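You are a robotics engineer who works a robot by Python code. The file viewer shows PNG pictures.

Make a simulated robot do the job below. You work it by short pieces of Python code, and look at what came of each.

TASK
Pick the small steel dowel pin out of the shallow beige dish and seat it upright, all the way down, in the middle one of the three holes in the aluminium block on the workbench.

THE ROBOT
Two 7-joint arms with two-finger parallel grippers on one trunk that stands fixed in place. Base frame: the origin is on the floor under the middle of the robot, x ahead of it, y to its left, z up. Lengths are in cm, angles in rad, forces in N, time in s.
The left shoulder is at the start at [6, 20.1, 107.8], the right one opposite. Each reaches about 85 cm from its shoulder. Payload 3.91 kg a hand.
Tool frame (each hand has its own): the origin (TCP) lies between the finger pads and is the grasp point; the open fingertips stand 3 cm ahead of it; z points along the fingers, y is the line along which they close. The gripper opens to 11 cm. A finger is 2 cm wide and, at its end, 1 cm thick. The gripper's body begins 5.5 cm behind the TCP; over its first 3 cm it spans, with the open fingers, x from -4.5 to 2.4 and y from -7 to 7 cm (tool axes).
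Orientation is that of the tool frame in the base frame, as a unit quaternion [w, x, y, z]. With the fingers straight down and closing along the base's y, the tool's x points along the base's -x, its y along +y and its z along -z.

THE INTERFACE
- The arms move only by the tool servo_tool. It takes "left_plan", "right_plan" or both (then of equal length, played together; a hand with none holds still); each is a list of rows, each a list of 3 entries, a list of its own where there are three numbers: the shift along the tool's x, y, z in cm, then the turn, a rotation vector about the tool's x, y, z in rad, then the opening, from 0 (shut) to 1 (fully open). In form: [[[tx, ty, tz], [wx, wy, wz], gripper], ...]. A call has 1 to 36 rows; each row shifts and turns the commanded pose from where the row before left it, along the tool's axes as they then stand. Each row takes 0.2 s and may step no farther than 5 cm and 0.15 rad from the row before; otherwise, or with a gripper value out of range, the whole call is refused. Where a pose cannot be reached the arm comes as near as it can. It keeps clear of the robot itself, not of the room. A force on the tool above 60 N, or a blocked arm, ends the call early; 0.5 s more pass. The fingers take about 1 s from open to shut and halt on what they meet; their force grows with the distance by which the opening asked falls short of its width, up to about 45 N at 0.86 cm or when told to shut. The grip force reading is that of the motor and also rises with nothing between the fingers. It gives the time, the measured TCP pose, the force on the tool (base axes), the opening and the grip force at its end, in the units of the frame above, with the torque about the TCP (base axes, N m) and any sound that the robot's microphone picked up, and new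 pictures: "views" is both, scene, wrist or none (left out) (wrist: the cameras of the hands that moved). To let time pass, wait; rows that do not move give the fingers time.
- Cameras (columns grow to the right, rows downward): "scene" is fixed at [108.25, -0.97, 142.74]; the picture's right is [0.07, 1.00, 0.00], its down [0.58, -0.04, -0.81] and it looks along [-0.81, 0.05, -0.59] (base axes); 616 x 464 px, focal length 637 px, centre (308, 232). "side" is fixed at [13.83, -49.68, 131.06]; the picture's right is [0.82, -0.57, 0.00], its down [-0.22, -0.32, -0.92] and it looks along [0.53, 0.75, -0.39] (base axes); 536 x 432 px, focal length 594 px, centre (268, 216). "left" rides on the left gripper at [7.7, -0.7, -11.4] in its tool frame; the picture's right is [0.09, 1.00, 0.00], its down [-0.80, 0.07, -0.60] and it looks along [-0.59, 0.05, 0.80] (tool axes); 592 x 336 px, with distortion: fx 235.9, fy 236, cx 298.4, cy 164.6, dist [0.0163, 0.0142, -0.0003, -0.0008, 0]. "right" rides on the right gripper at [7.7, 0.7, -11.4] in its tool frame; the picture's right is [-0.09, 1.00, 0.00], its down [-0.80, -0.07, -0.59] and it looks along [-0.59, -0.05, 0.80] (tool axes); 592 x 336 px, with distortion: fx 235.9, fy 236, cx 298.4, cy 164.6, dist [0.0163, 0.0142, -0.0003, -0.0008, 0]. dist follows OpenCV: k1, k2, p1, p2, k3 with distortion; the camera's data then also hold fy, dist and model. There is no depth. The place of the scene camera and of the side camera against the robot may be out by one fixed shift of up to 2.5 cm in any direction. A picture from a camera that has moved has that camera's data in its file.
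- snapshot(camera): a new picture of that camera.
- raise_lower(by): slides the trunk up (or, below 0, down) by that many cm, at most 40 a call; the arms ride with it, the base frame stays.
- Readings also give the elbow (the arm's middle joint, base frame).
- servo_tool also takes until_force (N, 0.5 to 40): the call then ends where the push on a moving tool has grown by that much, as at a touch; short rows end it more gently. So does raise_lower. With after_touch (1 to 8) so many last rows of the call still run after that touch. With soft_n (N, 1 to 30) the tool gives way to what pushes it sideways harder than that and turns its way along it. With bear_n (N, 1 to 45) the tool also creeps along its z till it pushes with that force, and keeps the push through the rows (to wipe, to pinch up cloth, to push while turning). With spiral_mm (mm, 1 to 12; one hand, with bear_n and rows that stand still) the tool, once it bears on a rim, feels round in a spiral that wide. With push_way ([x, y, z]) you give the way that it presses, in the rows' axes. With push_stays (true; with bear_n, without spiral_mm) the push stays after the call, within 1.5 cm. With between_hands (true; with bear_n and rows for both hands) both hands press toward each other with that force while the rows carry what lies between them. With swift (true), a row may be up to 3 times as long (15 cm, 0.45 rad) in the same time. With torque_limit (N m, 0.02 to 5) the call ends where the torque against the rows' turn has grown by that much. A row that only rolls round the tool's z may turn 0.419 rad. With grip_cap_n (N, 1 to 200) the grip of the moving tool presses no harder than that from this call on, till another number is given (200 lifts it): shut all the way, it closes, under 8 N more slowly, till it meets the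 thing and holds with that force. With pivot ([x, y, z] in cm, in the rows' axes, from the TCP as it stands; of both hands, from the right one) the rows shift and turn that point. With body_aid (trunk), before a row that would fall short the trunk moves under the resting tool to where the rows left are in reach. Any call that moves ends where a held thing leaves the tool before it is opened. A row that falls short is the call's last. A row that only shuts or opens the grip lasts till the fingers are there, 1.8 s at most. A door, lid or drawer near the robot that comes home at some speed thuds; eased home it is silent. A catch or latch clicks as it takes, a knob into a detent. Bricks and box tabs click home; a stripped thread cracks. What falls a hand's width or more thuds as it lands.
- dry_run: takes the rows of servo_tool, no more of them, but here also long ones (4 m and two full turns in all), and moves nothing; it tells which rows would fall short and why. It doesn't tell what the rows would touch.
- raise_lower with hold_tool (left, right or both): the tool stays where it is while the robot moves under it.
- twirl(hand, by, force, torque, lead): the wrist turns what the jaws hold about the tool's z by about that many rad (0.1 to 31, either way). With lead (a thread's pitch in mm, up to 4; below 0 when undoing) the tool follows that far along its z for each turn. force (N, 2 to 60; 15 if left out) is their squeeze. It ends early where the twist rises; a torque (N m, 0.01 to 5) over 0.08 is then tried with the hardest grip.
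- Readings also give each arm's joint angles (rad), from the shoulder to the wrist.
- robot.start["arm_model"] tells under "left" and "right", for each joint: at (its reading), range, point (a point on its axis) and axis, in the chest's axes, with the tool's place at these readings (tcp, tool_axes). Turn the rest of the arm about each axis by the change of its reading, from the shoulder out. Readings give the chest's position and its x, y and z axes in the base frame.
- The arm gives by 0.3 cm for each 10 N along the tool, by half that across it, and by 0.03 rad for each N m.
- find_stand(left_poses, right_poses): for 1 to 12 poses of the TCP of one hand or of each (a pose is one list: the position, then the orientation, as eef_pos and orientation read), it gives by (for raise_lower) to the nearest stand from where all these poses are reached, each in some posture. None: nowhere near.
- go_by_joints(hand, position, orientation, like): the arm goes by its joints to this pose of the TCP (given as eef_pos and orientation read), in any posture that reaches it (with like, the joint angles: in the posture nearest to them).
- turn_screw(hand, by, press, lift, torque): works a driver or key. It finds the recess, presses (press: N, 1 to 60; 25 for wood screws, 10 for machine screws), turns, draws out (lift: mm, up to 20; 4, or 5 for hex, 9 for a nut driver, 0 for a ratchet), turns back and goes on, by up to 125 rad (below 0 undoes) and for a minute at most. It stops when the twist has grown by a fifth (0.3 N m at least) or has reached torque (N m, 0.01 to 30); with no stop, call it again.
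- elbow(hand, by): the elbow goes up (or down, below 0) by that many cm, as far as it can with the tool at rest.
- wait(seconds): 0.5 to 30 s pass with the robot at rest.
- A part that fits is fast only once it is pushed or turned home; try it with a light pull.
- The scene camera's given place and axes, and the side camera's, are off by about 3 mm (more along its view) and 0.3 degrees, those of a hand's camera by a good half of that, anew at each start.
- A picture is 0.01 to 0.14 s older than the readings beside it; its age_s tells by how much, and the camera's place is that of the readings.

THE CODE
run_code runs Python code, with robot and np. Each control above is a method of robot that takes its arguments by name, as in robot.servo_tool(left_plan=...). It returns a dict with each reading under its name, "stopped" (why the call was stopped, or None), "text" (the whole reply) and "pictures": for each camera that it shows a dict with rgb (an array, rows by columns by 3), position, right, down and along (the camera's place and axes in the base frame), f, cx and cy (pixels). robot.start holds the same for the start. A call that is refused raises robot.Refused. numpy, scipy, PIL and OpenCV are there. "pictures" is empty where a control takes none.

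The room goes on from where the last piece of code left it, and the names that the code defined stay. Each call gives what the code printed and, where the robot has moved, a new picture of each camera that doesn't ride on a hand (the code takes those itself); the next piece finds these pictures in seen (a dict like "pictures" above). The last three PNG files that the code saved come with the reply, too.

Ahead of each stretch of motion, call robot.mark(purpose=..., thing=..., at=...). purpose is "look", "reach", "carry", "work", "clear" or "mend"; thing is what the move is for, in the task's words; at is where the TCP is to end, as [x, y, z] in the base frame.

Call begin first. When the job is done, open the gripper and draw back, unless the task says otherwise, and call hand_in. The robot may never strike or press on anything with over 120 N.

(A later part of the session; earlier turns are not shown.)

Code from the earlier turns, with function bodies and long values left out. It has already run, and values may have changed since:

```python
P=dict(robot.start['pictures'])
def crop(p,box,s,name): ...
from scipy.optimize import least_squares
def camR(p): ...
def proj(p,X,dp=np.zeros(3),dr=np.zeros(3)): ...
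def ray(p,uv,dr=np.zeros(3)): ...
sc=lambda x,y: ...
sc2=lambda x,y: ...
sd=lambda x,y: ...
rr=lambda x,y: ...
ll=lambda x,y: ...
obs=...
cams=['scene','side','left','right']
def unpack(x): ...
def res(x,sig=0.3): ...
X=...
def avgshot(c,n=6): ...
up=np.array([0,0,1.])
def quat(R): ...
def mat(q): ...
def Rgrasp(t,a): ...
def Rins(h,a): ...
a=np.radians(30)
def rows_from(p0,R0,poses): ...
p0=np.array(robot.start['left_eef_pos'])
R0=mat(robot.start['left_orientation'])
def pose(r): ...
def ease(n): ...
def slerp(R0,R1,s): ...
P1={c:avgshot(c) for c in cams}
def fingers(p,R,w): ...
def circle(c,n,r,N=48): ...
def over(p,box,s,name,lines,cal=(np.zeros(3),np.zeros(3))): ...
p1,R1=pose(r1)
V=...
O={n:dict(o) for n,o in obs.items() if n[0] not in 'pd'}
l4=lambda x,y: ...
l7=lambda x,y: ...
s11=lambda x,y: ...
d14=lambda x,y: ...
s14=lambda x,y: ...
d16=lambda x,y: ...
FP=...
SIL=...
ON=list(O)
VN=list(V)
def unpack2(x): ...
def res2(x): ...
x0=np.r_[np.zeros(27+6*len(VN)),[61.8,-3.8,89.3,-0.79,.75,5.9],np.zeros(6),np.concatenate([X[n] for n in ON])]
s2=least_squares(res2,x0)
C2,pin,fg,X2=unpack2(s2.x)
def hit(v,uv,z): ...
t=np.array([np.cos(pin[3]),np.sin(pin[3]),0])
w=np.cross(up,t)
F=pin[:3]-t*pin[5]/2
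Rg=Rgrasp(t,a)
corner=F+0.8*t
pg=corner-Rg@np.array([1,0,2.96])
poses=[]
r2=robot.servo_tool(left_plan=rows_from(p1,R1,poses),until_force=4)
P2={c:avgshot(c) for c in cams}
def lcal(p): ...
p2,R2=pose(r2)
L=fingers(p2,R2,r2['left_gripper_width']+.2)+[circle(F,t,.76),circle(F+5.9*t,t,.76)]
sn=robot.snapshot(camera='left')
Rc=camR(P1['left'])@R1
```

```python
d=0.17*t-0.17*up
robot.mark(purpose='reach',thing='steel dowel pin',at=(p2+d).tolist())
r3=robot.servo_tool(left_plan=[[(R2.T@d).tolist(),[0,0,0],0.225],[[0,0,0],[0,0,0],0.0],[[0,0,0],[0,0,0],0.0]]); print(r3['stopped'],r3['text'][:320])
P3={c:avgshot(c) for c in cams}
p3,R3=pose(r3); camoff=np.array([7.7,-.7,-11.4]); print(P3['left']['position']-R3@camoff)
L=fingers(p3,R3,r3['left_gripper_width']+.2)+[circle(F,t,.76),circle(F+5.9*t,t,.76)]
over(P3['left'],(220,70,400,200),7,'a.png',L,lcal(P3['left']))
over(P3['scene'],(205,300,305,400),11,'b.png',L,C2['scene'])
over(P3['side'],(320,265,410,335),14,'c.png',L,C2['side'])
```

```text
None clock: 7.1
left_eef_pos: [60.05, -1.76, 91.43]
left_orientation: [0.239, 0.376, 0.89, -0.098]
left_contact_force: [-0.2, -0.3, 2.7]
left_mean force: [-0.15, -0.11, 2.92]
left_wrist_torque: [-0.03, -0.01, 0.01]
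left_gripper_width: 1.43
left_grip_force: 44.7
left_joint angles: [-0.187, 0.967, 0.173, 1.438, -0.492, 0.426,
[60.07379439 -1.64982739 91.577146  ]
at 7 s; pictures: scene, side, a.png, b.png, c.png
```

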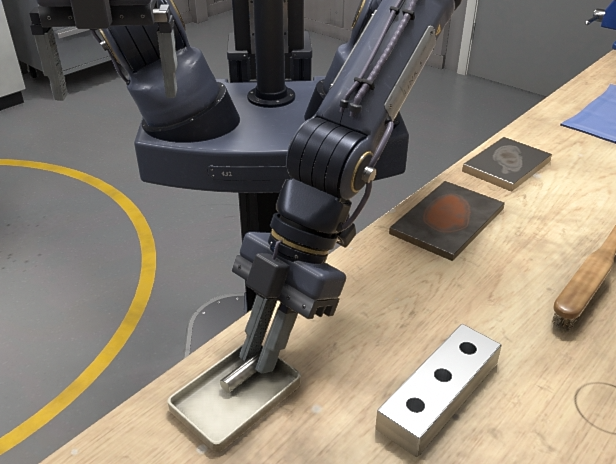

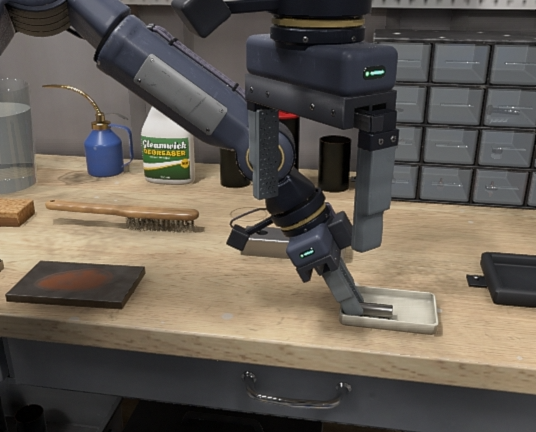

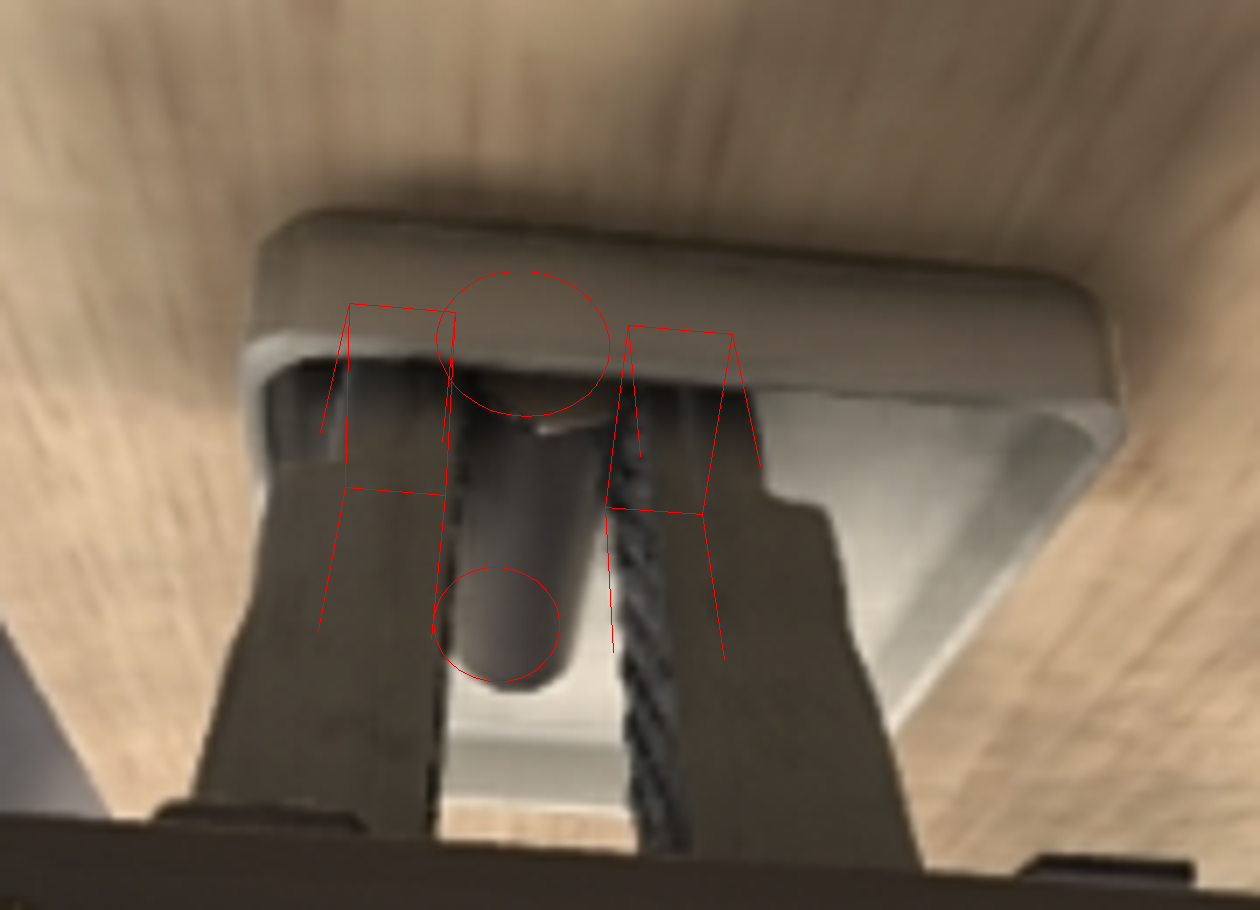

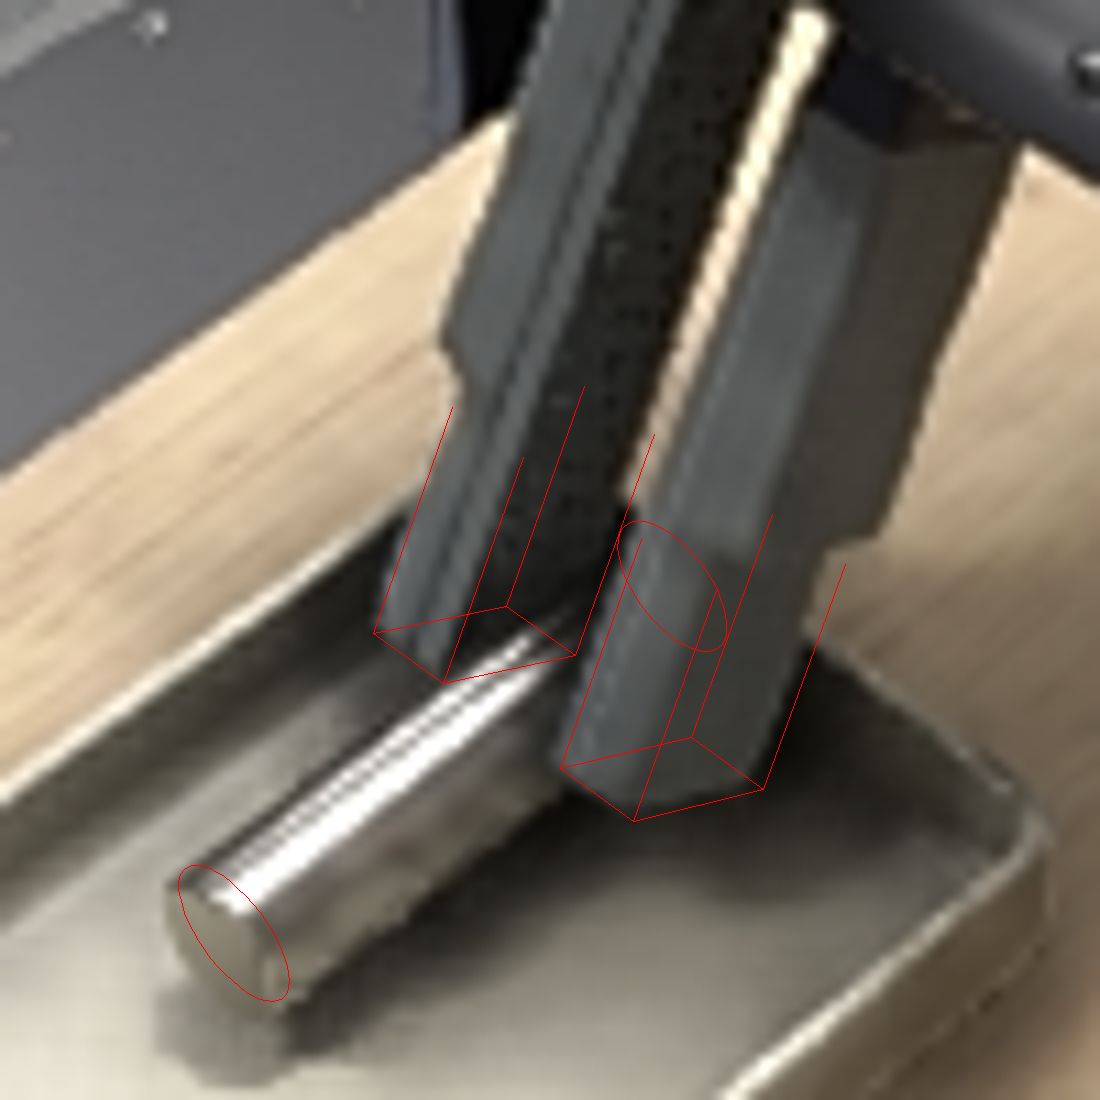

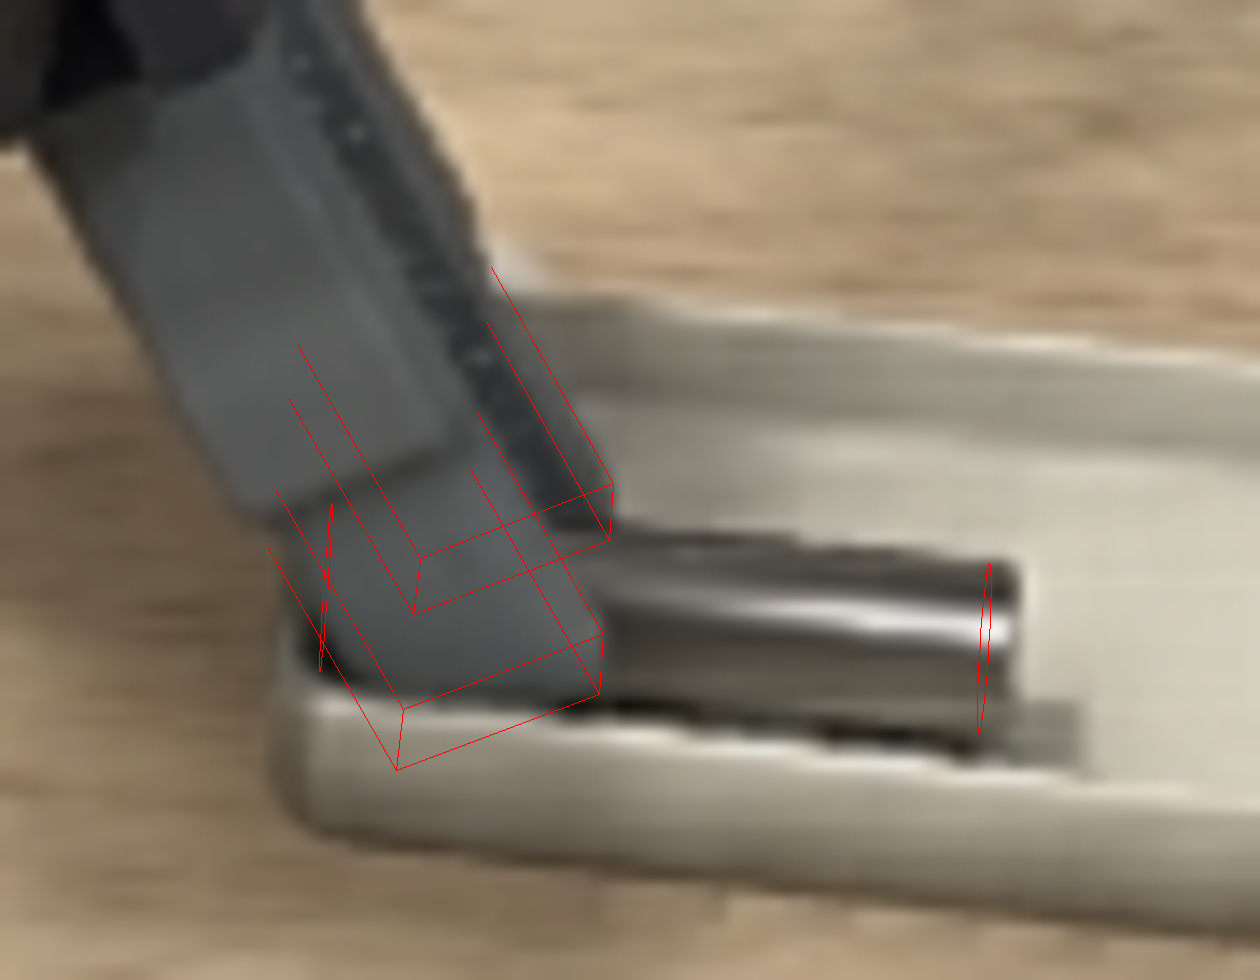

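```python
p3t=np.array([60.03,-1.76,91.53])
tipT=R3.T@(F+6.15*t-p3t); tipT[1]=0; axT=np.array([-np.cos(a),0,np.sin(a)]); print(tipT,R3.T@t,axT)
H=X2['H2'].copy(); bl=X2['H3']-X2['H1']; bl[2]=0; bl/=np.linalg.norm(bl); h=np.cross(up,bl); Ri=Rins(h,a); print(H,h)
tip0=p3t+R3@tipT; tip1=H+1.6*up
def sm(x): x=np.clip(x,0,1); return 0.4*x+0.6*(3*x*x-2*x**3)
poses=[]; n=24
for s in np.arange(1,n+1)/n:
    k=sm((s-0.085)/0.875); R=slerp(R3,Ri,k)
    z=(1-s)**3*tip0[2]+3*s*(1-s)**2*(tip0[2]+9.5)+3*s*s*(1-s)*(tip1[2]+3.5)+s**3*tip1[2]
    q=tip0+(tip1-tip0)*k; q[2]=z; p=q-R@tipT; poses.append((p,R,0.0))
    body=[p+R@np.array([x,y,zz]) for x in(-4.5,2.4) for y in(-7,7) for zz in(-5.5,-10)]
    print(q.round(1),(p+R@camoff).round(1),(p-20.5*R[:,2]).round(1),round(min(b[2] for b in body),1))
rows=rows_from(p3t,R3,poses); print(max(np.linalg.norm(r[0]) for r in rows),max(np.linalg.norm(r[1]) for r in rows))
print(robot.dry_run(left_plan=rows+[[(Ri.T@(-4.6*up)).tolist(),[0,0,0],0]])['text'])
```

```text
[-4.01981533  0.          5.06416489] [-0.86653253  0.00876364  0.49904366] [-0.8660254  0.         0.5      ]
[65.65866514 16.24020343 90.922846  ] [ 0.7107457   0.70344903 -0.        ]
[64.2 -6.1 90.3] [50.9  6.6 98.7] [ 52.8   5.5 110.4] 96.2
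[64.2 -6.1 91.3] [50.9  6.6 99.7] [ 52.8   5.5 111.4] 97.2
[64.3 -5.6 92.2] [ 51.2   7.1 101. ] [ 53.1   5.5 112.7] 98.2
[64.3 -4.9 92.9] [ 51.7   7.8 102.5] [ 53.6   5.5 114.1] 99.1
[64.4 -4.1 93.6] [ 52.3   8.5 103.9] [ 54.1   5.5 115.3] 100.0
[64.4 -3.1 94.2] [ 53.    9.3 105.4] [ 54.6   5.3 116.6] 100.8
[64.5 -2.1 94.6] [ 53.8  10.  106.9] [ 55.1   5.1 117.7] 101.5
[64.6 -0.9 95. ] [ 54.6  10.7 108.3] [ 55.5   4.8 118.6] 102.2
[64.6  0.3 95.3] [ 55.4  11.2 109.6] [ 55.9   4.3 119.3] 102.8
[64.7  1.6 95.5] [ 56.2  11.7 110.9] [ 56.2   3.8 119.9] 103.4
[64.8  3.  95.7] [ 57.  12. 112.] [ 56.4   3.3 120.1] 103.3
[64.9  4.3 95.7] [ 57.7  12.2 112.9] [ 56.4   2.7 120.1] 103.1
[65.   5.7 95.7] [ 58.3  12.2 113.7] [ 56.3   2.2 119.8] 102.7
[65.1  7.1 95.6] [ 58.8  12.1 114.2] [ 56.    1.7 119.2] 102.3
[65.2  8.4 95.5] [ 59.2  12.  114.5] [ 55.6   1.3 118.5] 101.9
[65.2  9.7 95.3] [ 59.5  11.8 114.6] [ 55.1   1.  117.5] 101.4
[65.3 11.  95.1] [ 59.6  11.6 114.5] [ 54.6   0.9 116.3] 100.9
[65.4 12.2 94.8] [ 59.7  11.4 114.2] [ 54.    0.9 115.1] 100.4
[65.5 13.2 94.5] [ 59.6  11.2 113.8] [ 53.3   1.  113.8] 99.8
[65.5 14.2 94.1] [ 59.6  11.  113.2] [ 52.7   1.3 112.6] 99.3
[65.6 15.  93.8] [ 59.4  10.9 112.6] [ 52.2   1.5 111.3] 98.8
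[65.6 15.7 93.4] [ 59.3  10.9 112. ] [ 51.7   1.8 110.2] 98.3
[65.7 16.2 93. ] [ 59.2  10.8 111.3] [ 51.4   2.1 109.2] 97.8
[65.7 16.2 92.5] [ 59.2  10.8 110.9] [ 51.4   2.1 108.8] 97.4
1.3035427202621066 0.12908824835430788
every row is in reach
at 7 s; pictures: scene, side
```

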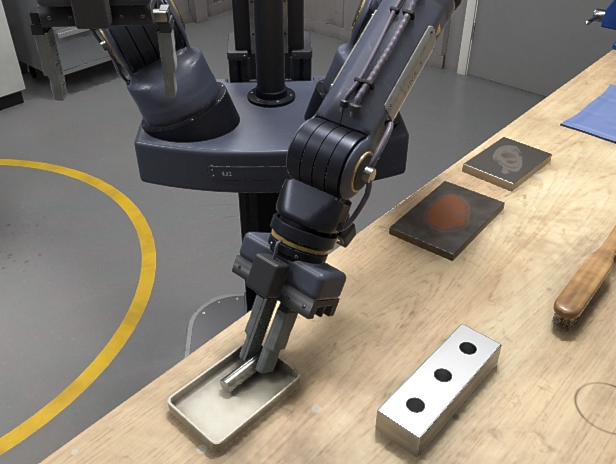

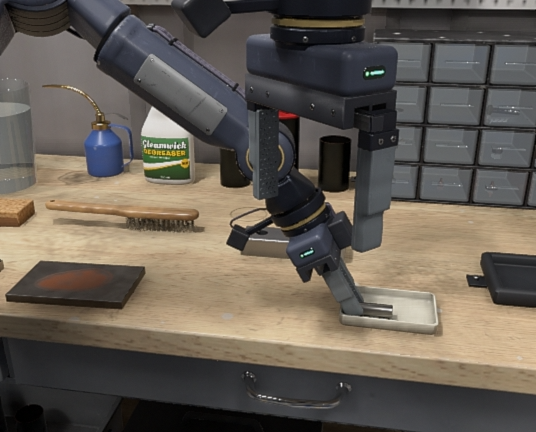

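```python
robot.mark(purpose='carry',thing='steel dowel pin',at=poses[-1][0].tolist())
r4=robot.servo_tool(left_plan=rows); print(r4['stopped'],r4['text']); print(poses[-1][0],np.round(quat(Ri),3))
P4={c:avgshot(c) for c in cams}
p4,R4=pose(r4); pc=P4['left']['position']-R4@camoff; print(pc); pm=(p4+pc)/2
def model(pm,R,wd=1.63):
    tp=pm+R@tipT; ax=R@axT
    return fingers(pm,R,wd)+[circle(tp,ax,.76),circle(tp-5.9*ax,ax,.76)]+[circle(X2[k],up,.88) for k in('H1','H2','H3')]
L=model(pm,R4)
over(P4['left'],(170,70,430,210),6,'a.png',L,lcal(P4['left']))
over(P4['scene'],(395,285,495,420),9,'b.png',L,C2['scene'])
over(P4['side'],(240,160,350,270),10,'c.png',L,C2['side'])
```

```text
None clock: 12.3
left_eef_pos: [64.06, 14.53, 98.44]
left_orientation: [-0.188, 0.801, 0.332, 0.461]
left_contact_force: [0.1, -0.2, -1.2]
left_wrist_torque: [-0.07, 0.03, 0.03]
left_gripper_width: 1.43
left_grip_force: 44.6
left_joint angles: [-0.497, 1.0, -0.204, 1.45, -1.518, 1.044, -0.977]
left_elbow: [31.15, 13.8, 129.57]
right_eef_pos: [41.03, -17.4, 114.33]
right_orientation: [-0.002, -0.001, 1.0, 0.0]
right_contact_force: [-0.7, -0.2, 0.3]
right_wrist_torque: [0.01, 0.02, 0.01]
right_gripper_width: 11.03
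right_grip_force: 0.0
right_joint angles: [-0.312, 0.202, 0.023, 1.644, -0.339, 1.422, 0.407]
right_elbow: [12.43, -29.54, 139.52]
left joints allow a turn about the tool's z of: [1.92, -4.014]
trunk travel left (down, up): [-52.2, 6.8]
chest position: [0.21, -0.01, 107.71]
chest axes: [[1.0, 0.0, -0.0021], [0.0, 1.0, 0.0005], [0.0021, -0.0005, 1.0]]
[63.97008418 14.56895782 98.53619064] [-0.19   0.801  0.329  0.462]
[63.82384279 14.42747552 98.49663786]
at 12 s; pictures: scene, side, a.png, b.png, c.png
```

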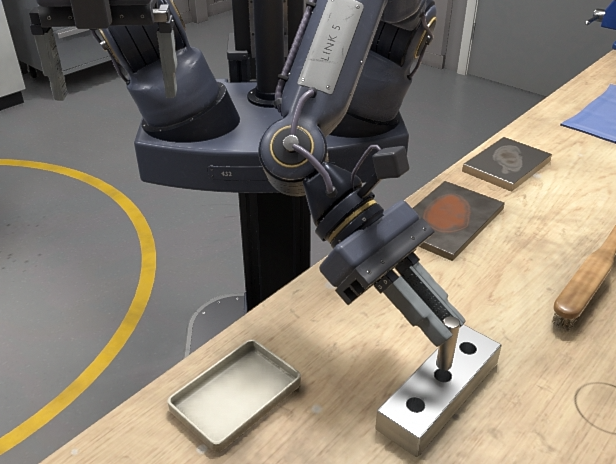

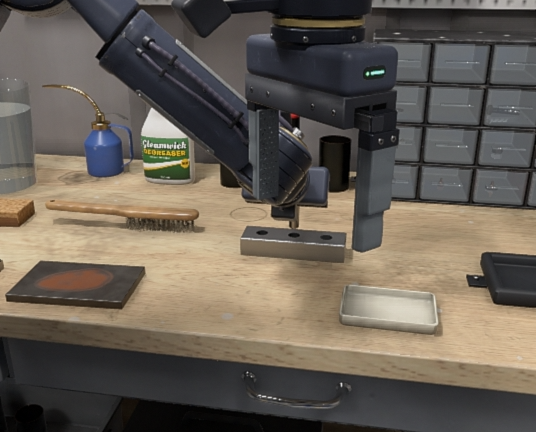

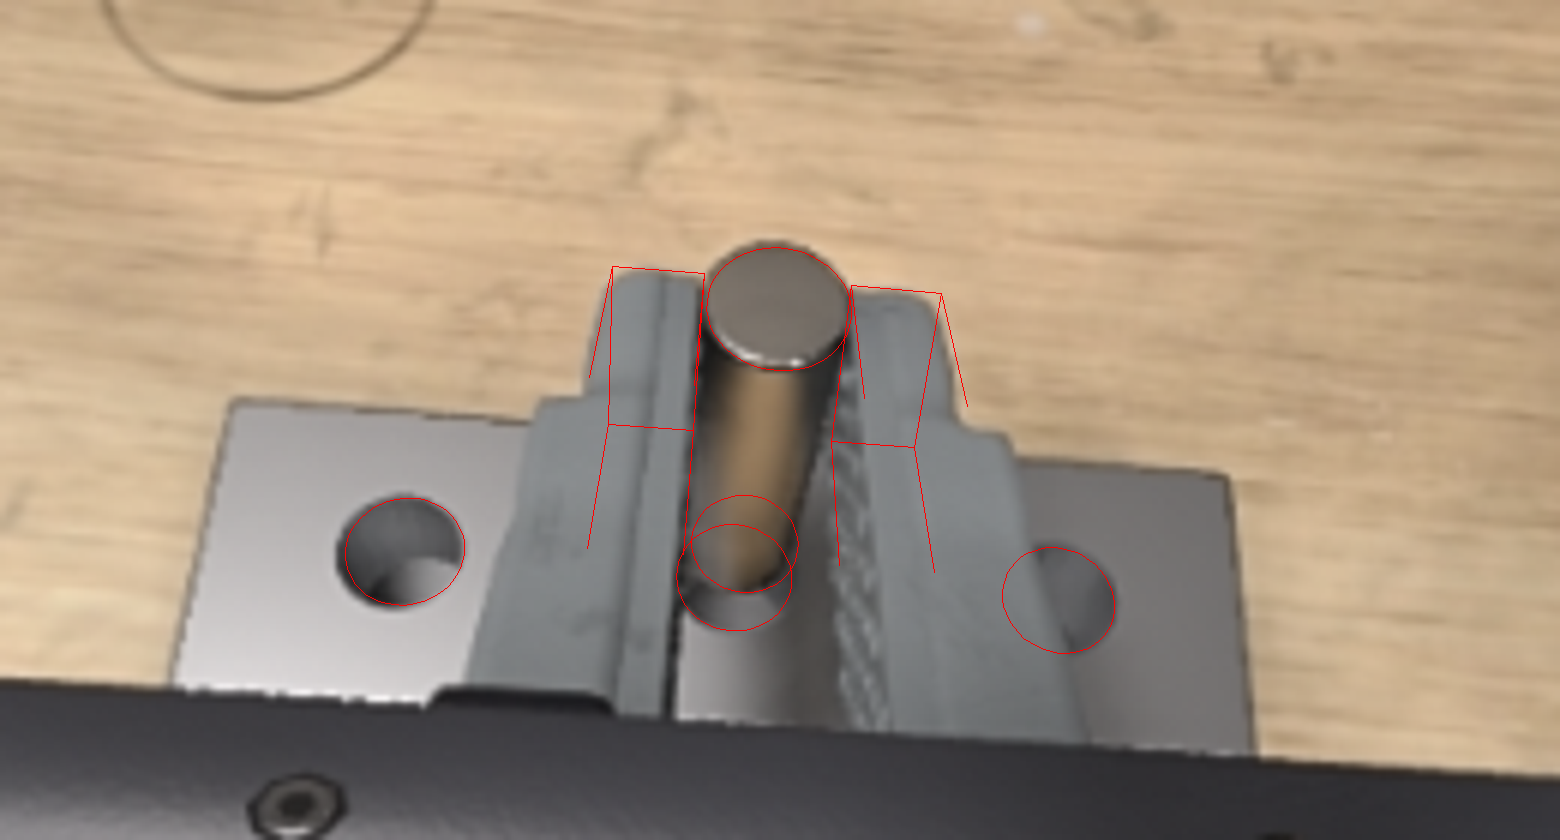

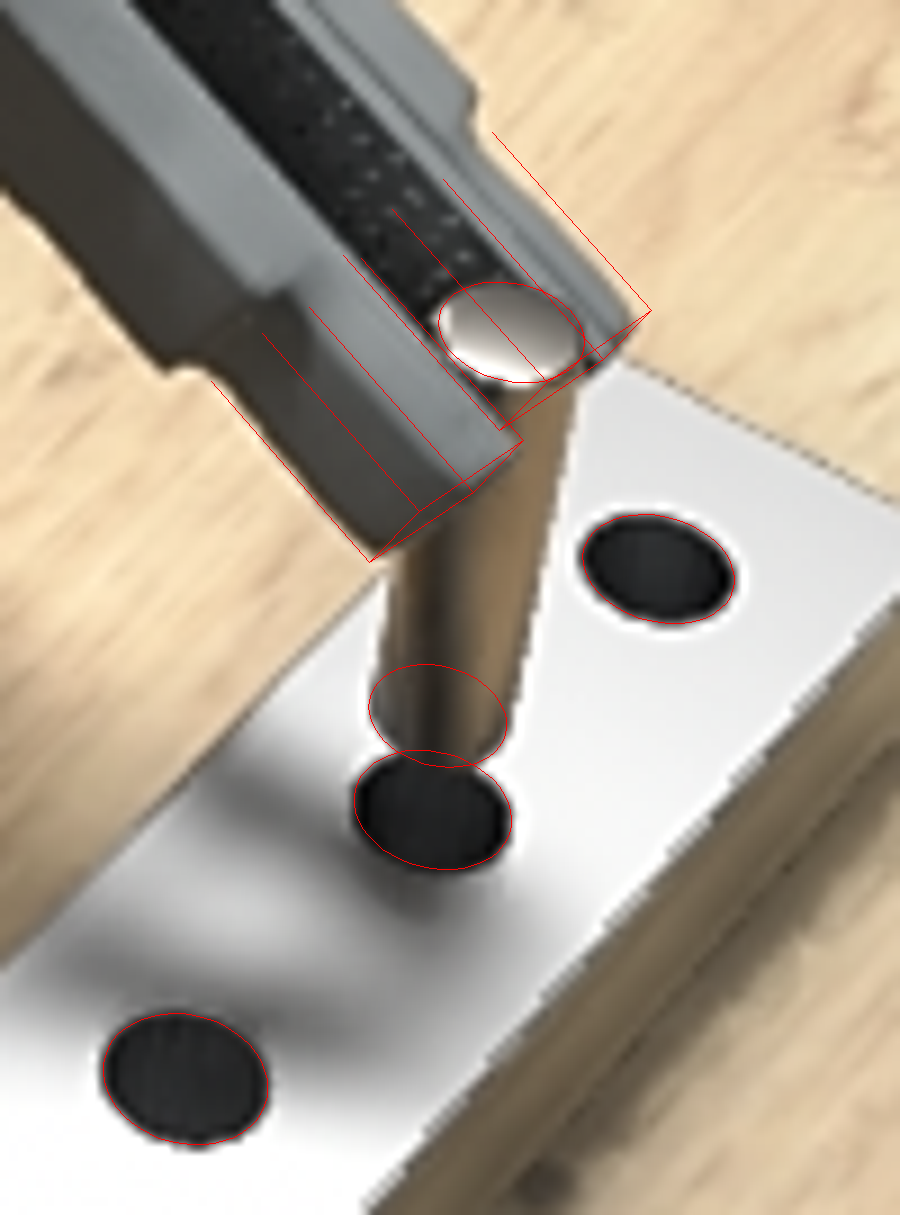

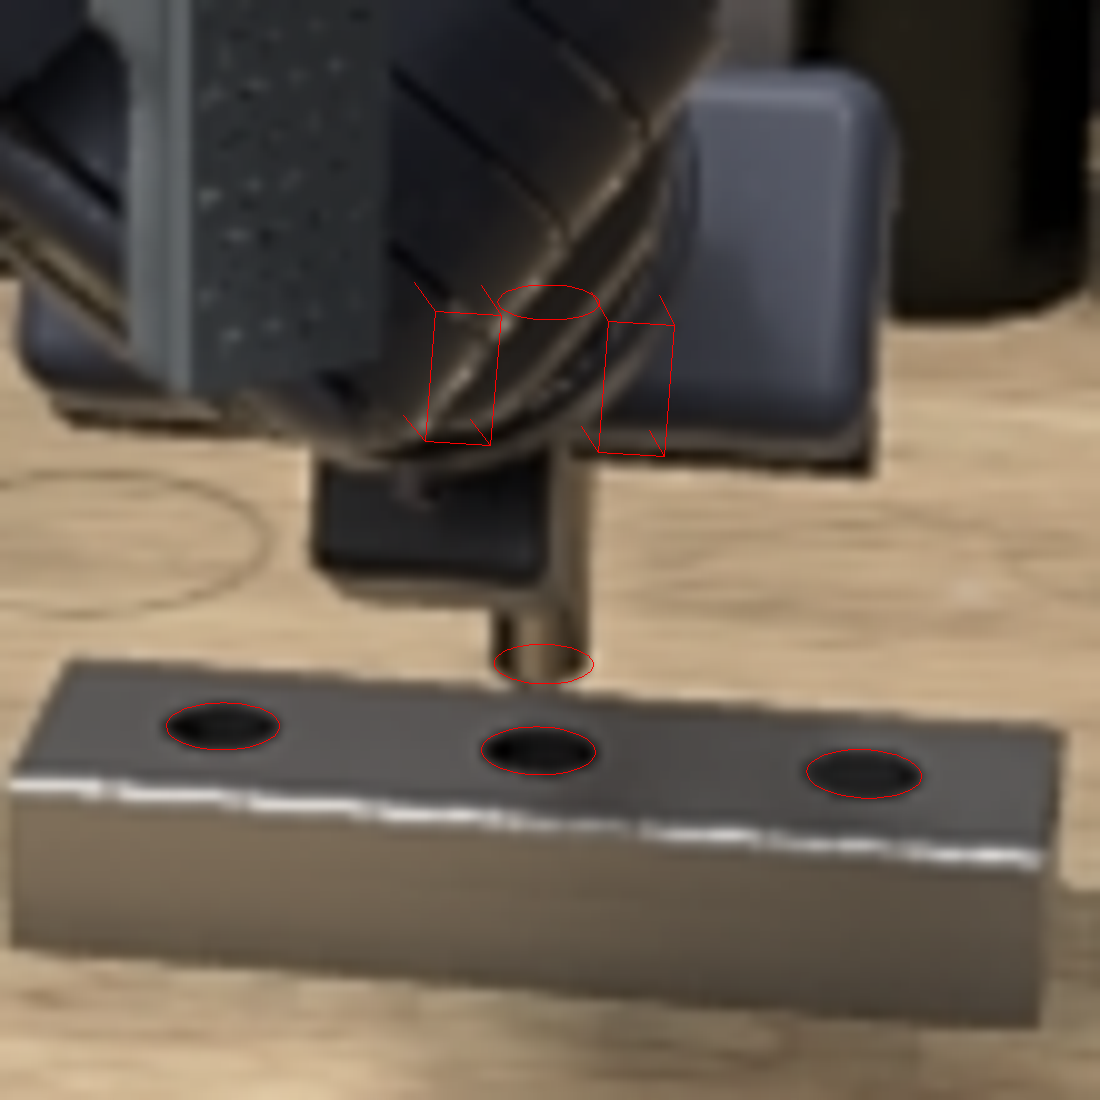

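```python
from scipy.ndimage import map_coordinates
def profile(c,z,ch=2):
    p=P4[c]; cal=C2[c]; o=p['position']+cal[0]; v=H-o; v[2]=0; v/=np.linalg.norm(v); e=np.cross(v,up)
    ss=np.linspace(-1.2,1.2,241); g=0
    for dz in (-.1,0,.1):
        uv=proj(p,H+up*(z+dz)+np.outer(ss,e),*cal)-0.5
        g=g+map_coordinates(p['rgb'][...,ch].astype(float),[uv[:,1],uv[:,0]],order=3)
    dg=np.gradient(g); l=ss[np.argmin(np.where(ss<-.5,dg,0))]; r=ss[np.argmax(np.where(ss>.5,dg,0))]
    return e.round(2),round((l+r)/2,3),round(r-l,2)
for z in (0,1.8,2.2,2.6,3.0,3.4): print('scene',z,profile('scene',z))
for z in (0,1.7,1.9,2.1): print('side',z,profile('side',z,0))
print(pm+R4@tipT-H,R4@axT)
```

```text
scene 0 (array([ 0.36,  0.93, -0.  ]), np.float64(-0.005), np.float64(1.79))
scene 1.8 (array([ 0.36,  0.93, -0.  ]), np.float64(-0.125), np.float64(1.57))
scene 2.2 (array([ 0.36,  0.93, -0.  ]), np.float64(-0.085), np.float64(1.57))
scene 2.6 (array([ 0.36,  0.93, -0.  ]), np.float64(-0.105), np.float64(1.55))
scene 3.0 (array([ 0.36,  0.93, -0.  ]), np.float64(-0.095), np.float64(1.57))
scene 3.4 (array([ 0.36,  0.93, -0.  ]), np.float64(-0.105), np.float64(1.57))
side 0 (array([ 0.79, -0.62,  0.  ]), np.float64(0.015), np.float64(1.77))
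side 1.7 (array([ 0.79, -0.62,  0.  ]), np.float64(-0.01), np.float64(1.5))
side 1.9 (array([ 0.79, -0.62,  0.  ]), np.float64(0.0), np.float64(1.5))
side 2.1 (array([ 0.79, -0.62,  0.  ]), np.float64(-0.005), np.float64(1.51))
[-0.03221278 -0.12680923  1.52094514] [ 9.88326177e-05 -6.85648148e-03 -9.99976489e-01]
at 12 s; pictures: none, as the robot has not moved
```

```python
steps=[0.45,0.5,0.35,0.25,0.25,0.3,0.35,0.3,0.25,0.2]+[0.15]*11
rows=[]
for i,dz in enumerate(steps):
    d=-dz*up+(np.array([0.04,0.04,0]) if i<2 else 0); rows.append([(Ri.T@d).tolist(),[0,0,0],0.0])
robot.mark(purpose='work',thing='steel dowel pin into the middle hole',at=(pm+np.array([.08,.08,-4.2])).tolist())
r5=robot.servo_tool(left_plan=rows,until_force=5); print(r5['stopped'],r5['text'][:520])
P5={c:avgshot(c) for c in cams}
p5,R5=pose(r5); pm5=(p5+P5['left']['position']-R5@camoff)/2; print(pm5+R5@tipT-H)
L=model(pm5,R5)
over(P5['left'],(150,70,450,210),5,'a.png',L,lcal(P5['left']))
over(P5['scene'],(395,300,495,420),9,'b.png',L,C2['scene'])
over(P5['side'],(235,170,355,270),10,'c.png',L,C2['side'])
```

```text
stopped in row 18 (left hand): the force on the tool changed by as much as was asked; the commanded pose now lies on the row's line, as far along as the tool got clock: 16.4
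left_eef_pos: [64.01, 14.54, 94.49]
left_orientation: [-0.188, 0.801, 0.332, 0.461]
left_contact_force: [0.7, -0.6, -0.1]
left_wrist_torque: [-0.01, -0.02, -0.02]
left_gripper_width: 1.43
left_grip_force: 44.8
left_joint angles: [-0.482, 1.079, -0.222, 1.445, -1.555, 1.016, -0.89]
left_elbow: [32.44, 12.5, 127.44]
right_eef_pos: [41.04, -17.41, 114.33]
right_orientation: [-0.002, -0.001, 1.0, 0.0]
right_contact_force: [-0.3, 0.0, -0.1]
right_wrist_torque: [-0.01, -0.03, 0.01]
right_gripper_width: 11.03

[ 0.01278722 -0.07680923 -2.40405486]
at 16 s; pictures: scene, side, a.png, b.png, c.png
```

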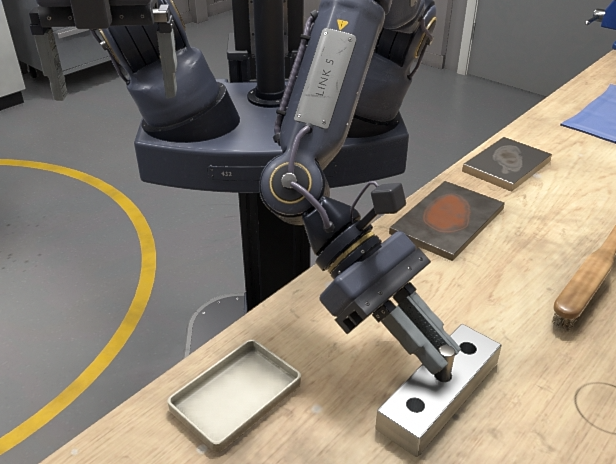

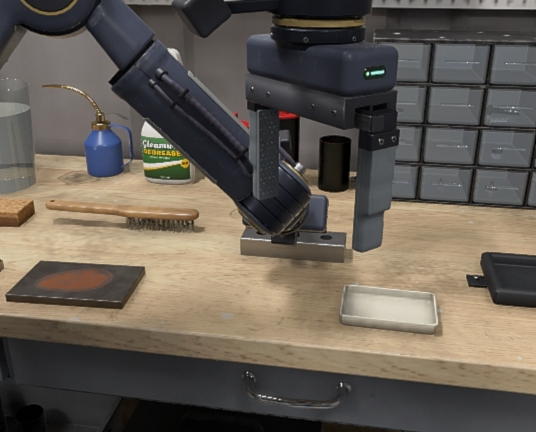

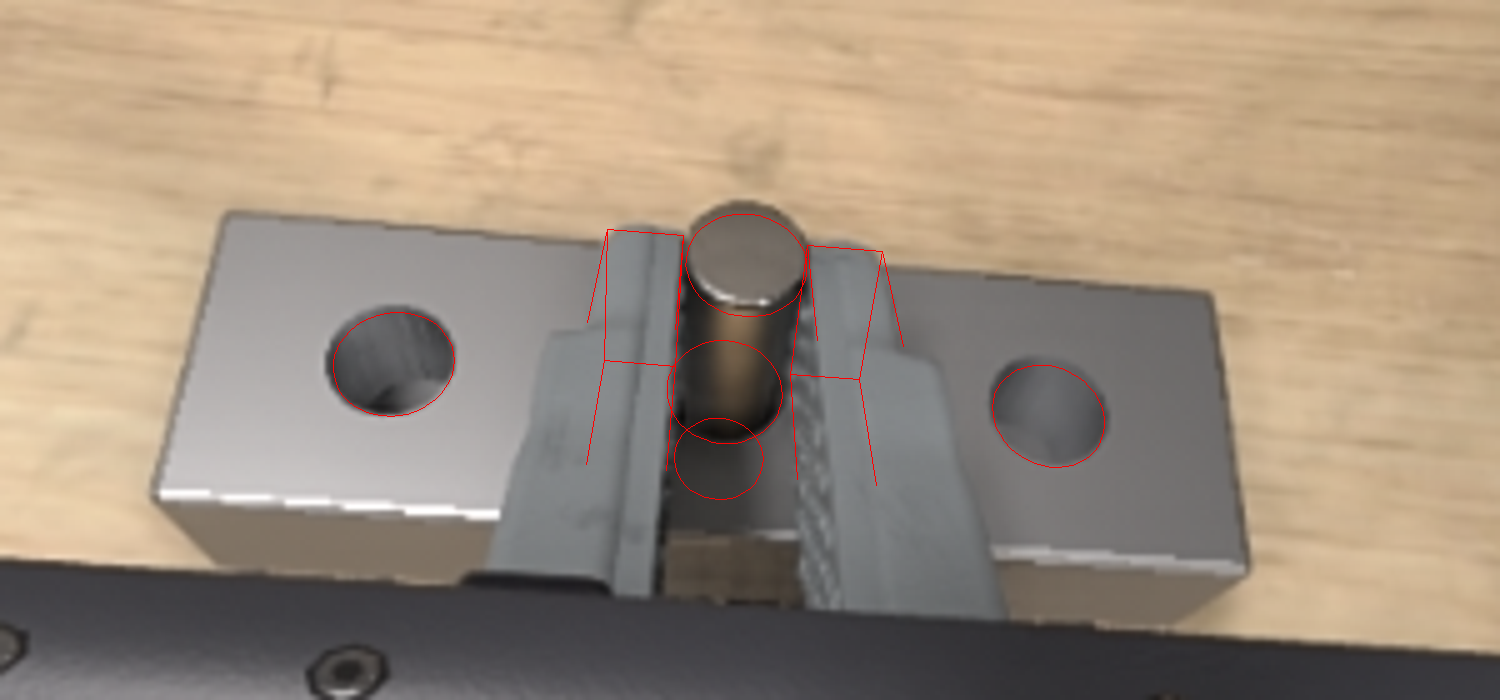

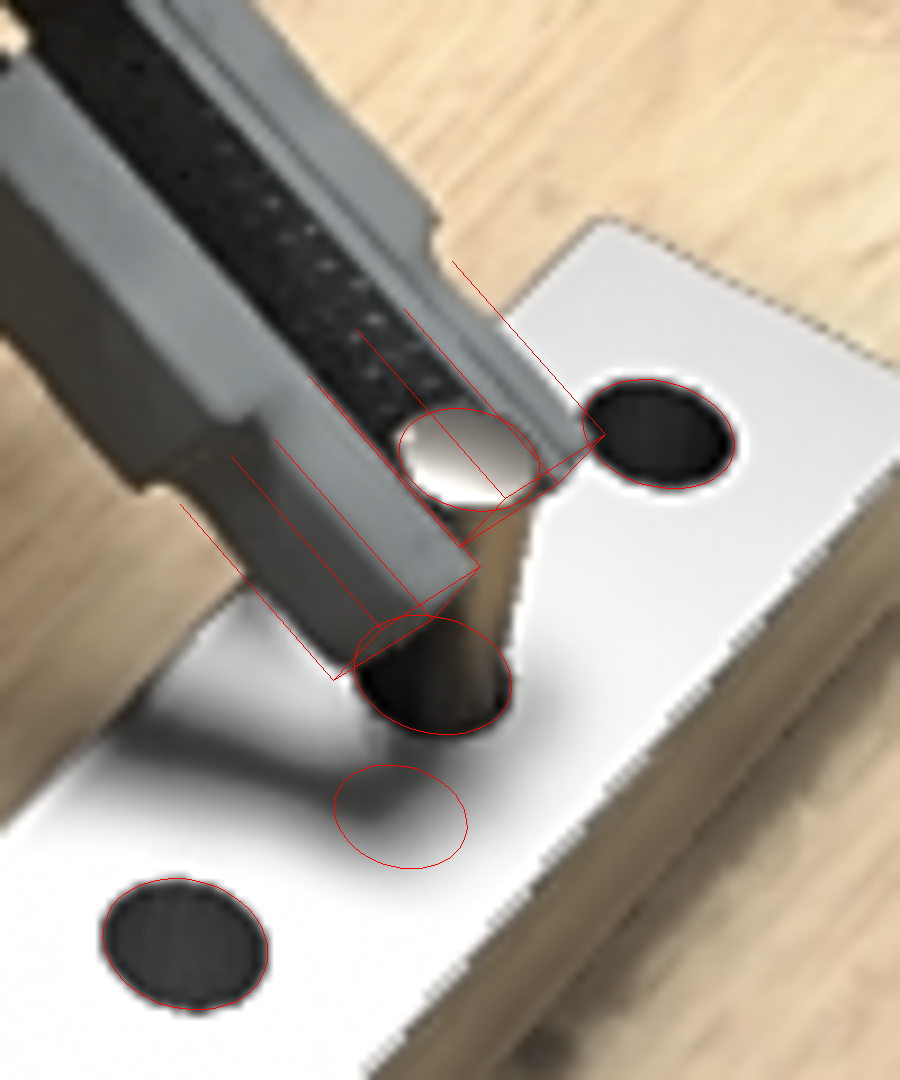

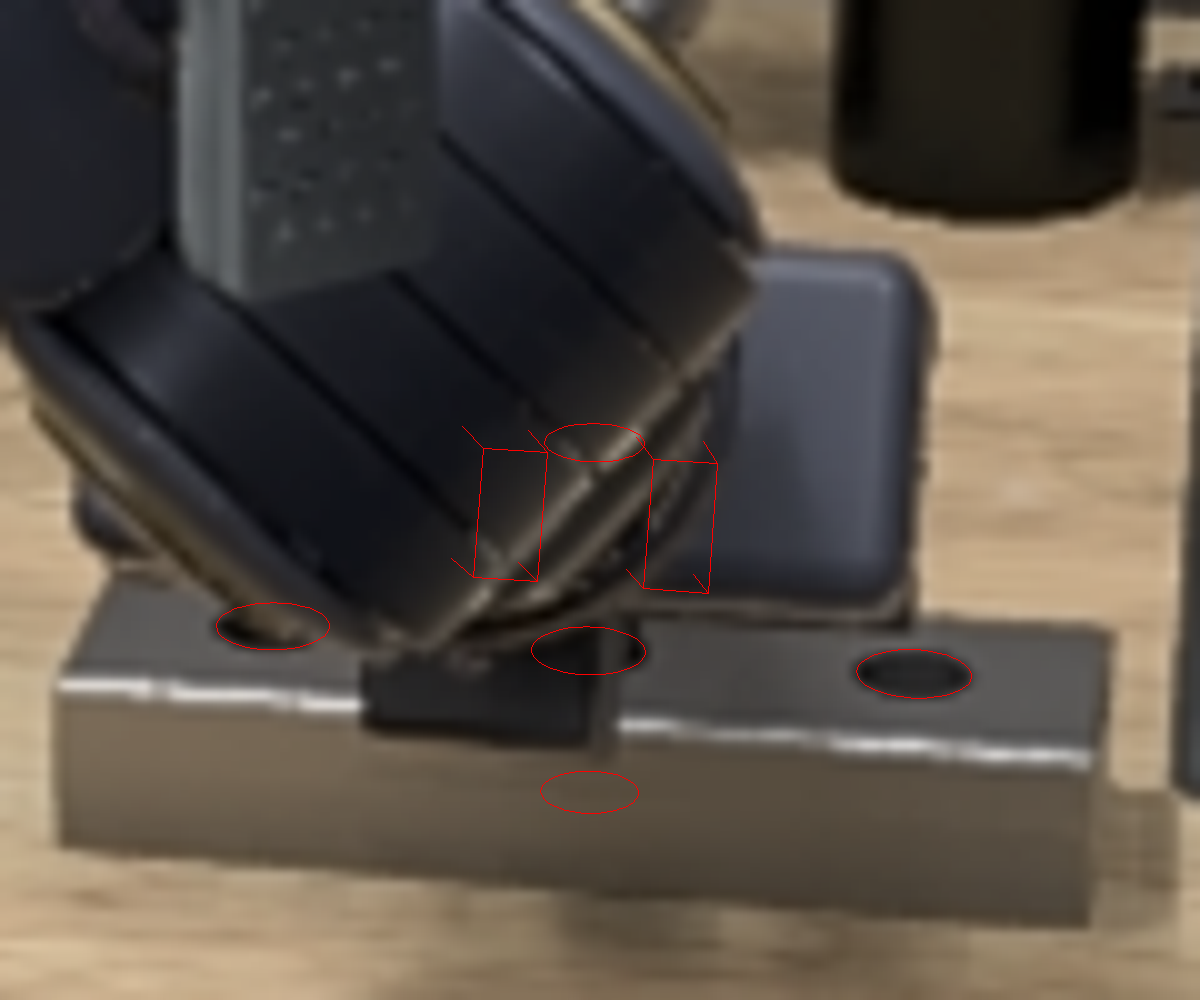

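```python
c1=X2['H1']-0.06*bl
crop(P4['left'],(220,147,255,177),24,'a.png')
over(P4['left'],(220,147,255,177),24,'b.png',[circle(c1-d*up,up,.89) for d in (0,2.45,2.95)],lcal(P4['left']))
```

```text
at 16 s; pictures: a.png, b.png
```

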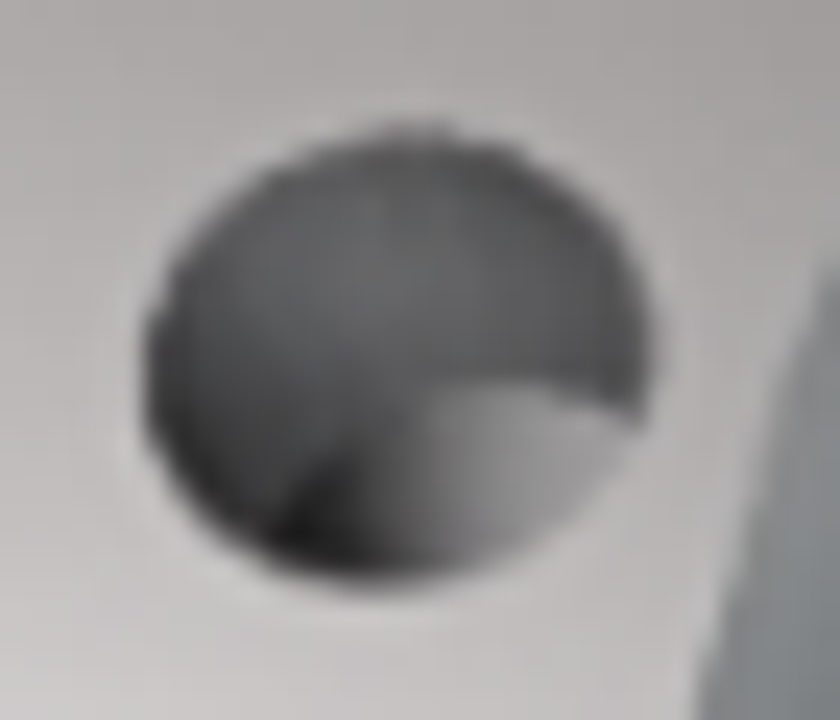

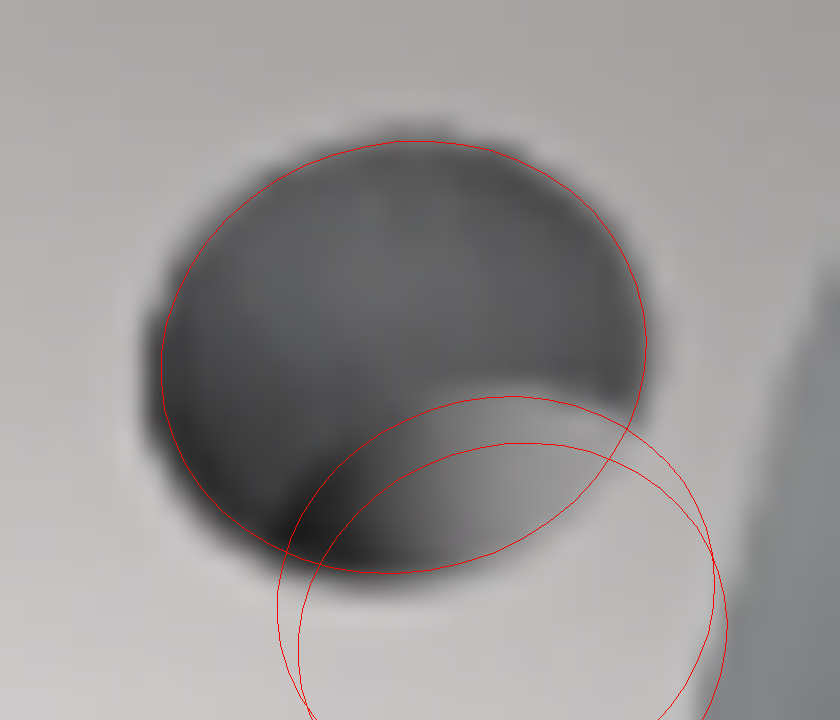

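```python
back=-9*Ri[:,2]+5*up
robot.mark(purpose='clear',thing='steel dowel pin',at=(pm5+back).tolist())
rows=[[[0,0,0],[0,0,0],0.35]]+[[(Ri.T@back*k).tolist(),[0,0,0],g] for k,g in zip((.08,.16,.22,.24,.2,.1),(.45,.6,.75,.9,1,1))]
r6=robot.servo_tool(left_plan=rows); print(r6['stopped'],r6['text'])
P6={c:avgshot(c) for c in cams}
L=[circle(H+3.5*up,up,.77)]+[circle(X2[k],up,.88) for k in('H1','H2','H3')]
crop(P6['left'],(0,0,592,336),2,'a.png')
over(P6['scene'],(395,300,495,420),9,'b.png',L,C2['scene'])
over(P6['side'],(235,170,355,270),10,'c.png',L,C2['side'])
```

```text
None clock: 18.7
left_eef_pos: [58.57, 9.06, 104.09]
left_orientation: [-0.19, 0.802, 0.33, 0.461]
left_contact_force: [-0.1, -0.1, 0.1]
left_wrist_torque: [-0.01, 0.01, 0.02]
left_gripper_width: 10.98
left_grip_force: 0.0
left_joint angles: [-0.653, 0.885, -0.155, 1.536, -1.407, 1.194, -1.021]
left_elbow: [27.17, 12.58, 133.44]
right_eef_pos: [41.04, -17.42, 114.33]
right_orientation: [-0.002, -0.001, 1.0, 0.001]
right_contact_force: [0.5, 0.2, -0.3]
right_wrist_torque: [-0.02, 0.01, 0.01]
right_gripper_width: 11.03
right_grip_force: 0.1
right_joint angles: [-0.312, 0.204, 0.023, 1.642, -0.339, 1.422, 0.407]
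right_elbow: [12.43, -29.54, 139.52]
left joints allow a turn about the tool's z of: [1.92, -4.014]
trunk travel left (down, up): [-52.2, 6.8]
chest position: [0.18, -0.03, 107.71]
chest axes: [[1.0, 0.0, -0.0019], [0.0, 1.0, 0.0006], [0.0019, -0.0006, 1.0]]
at 19 s; pictures: scene, side, a.png, b.png, c.png
```

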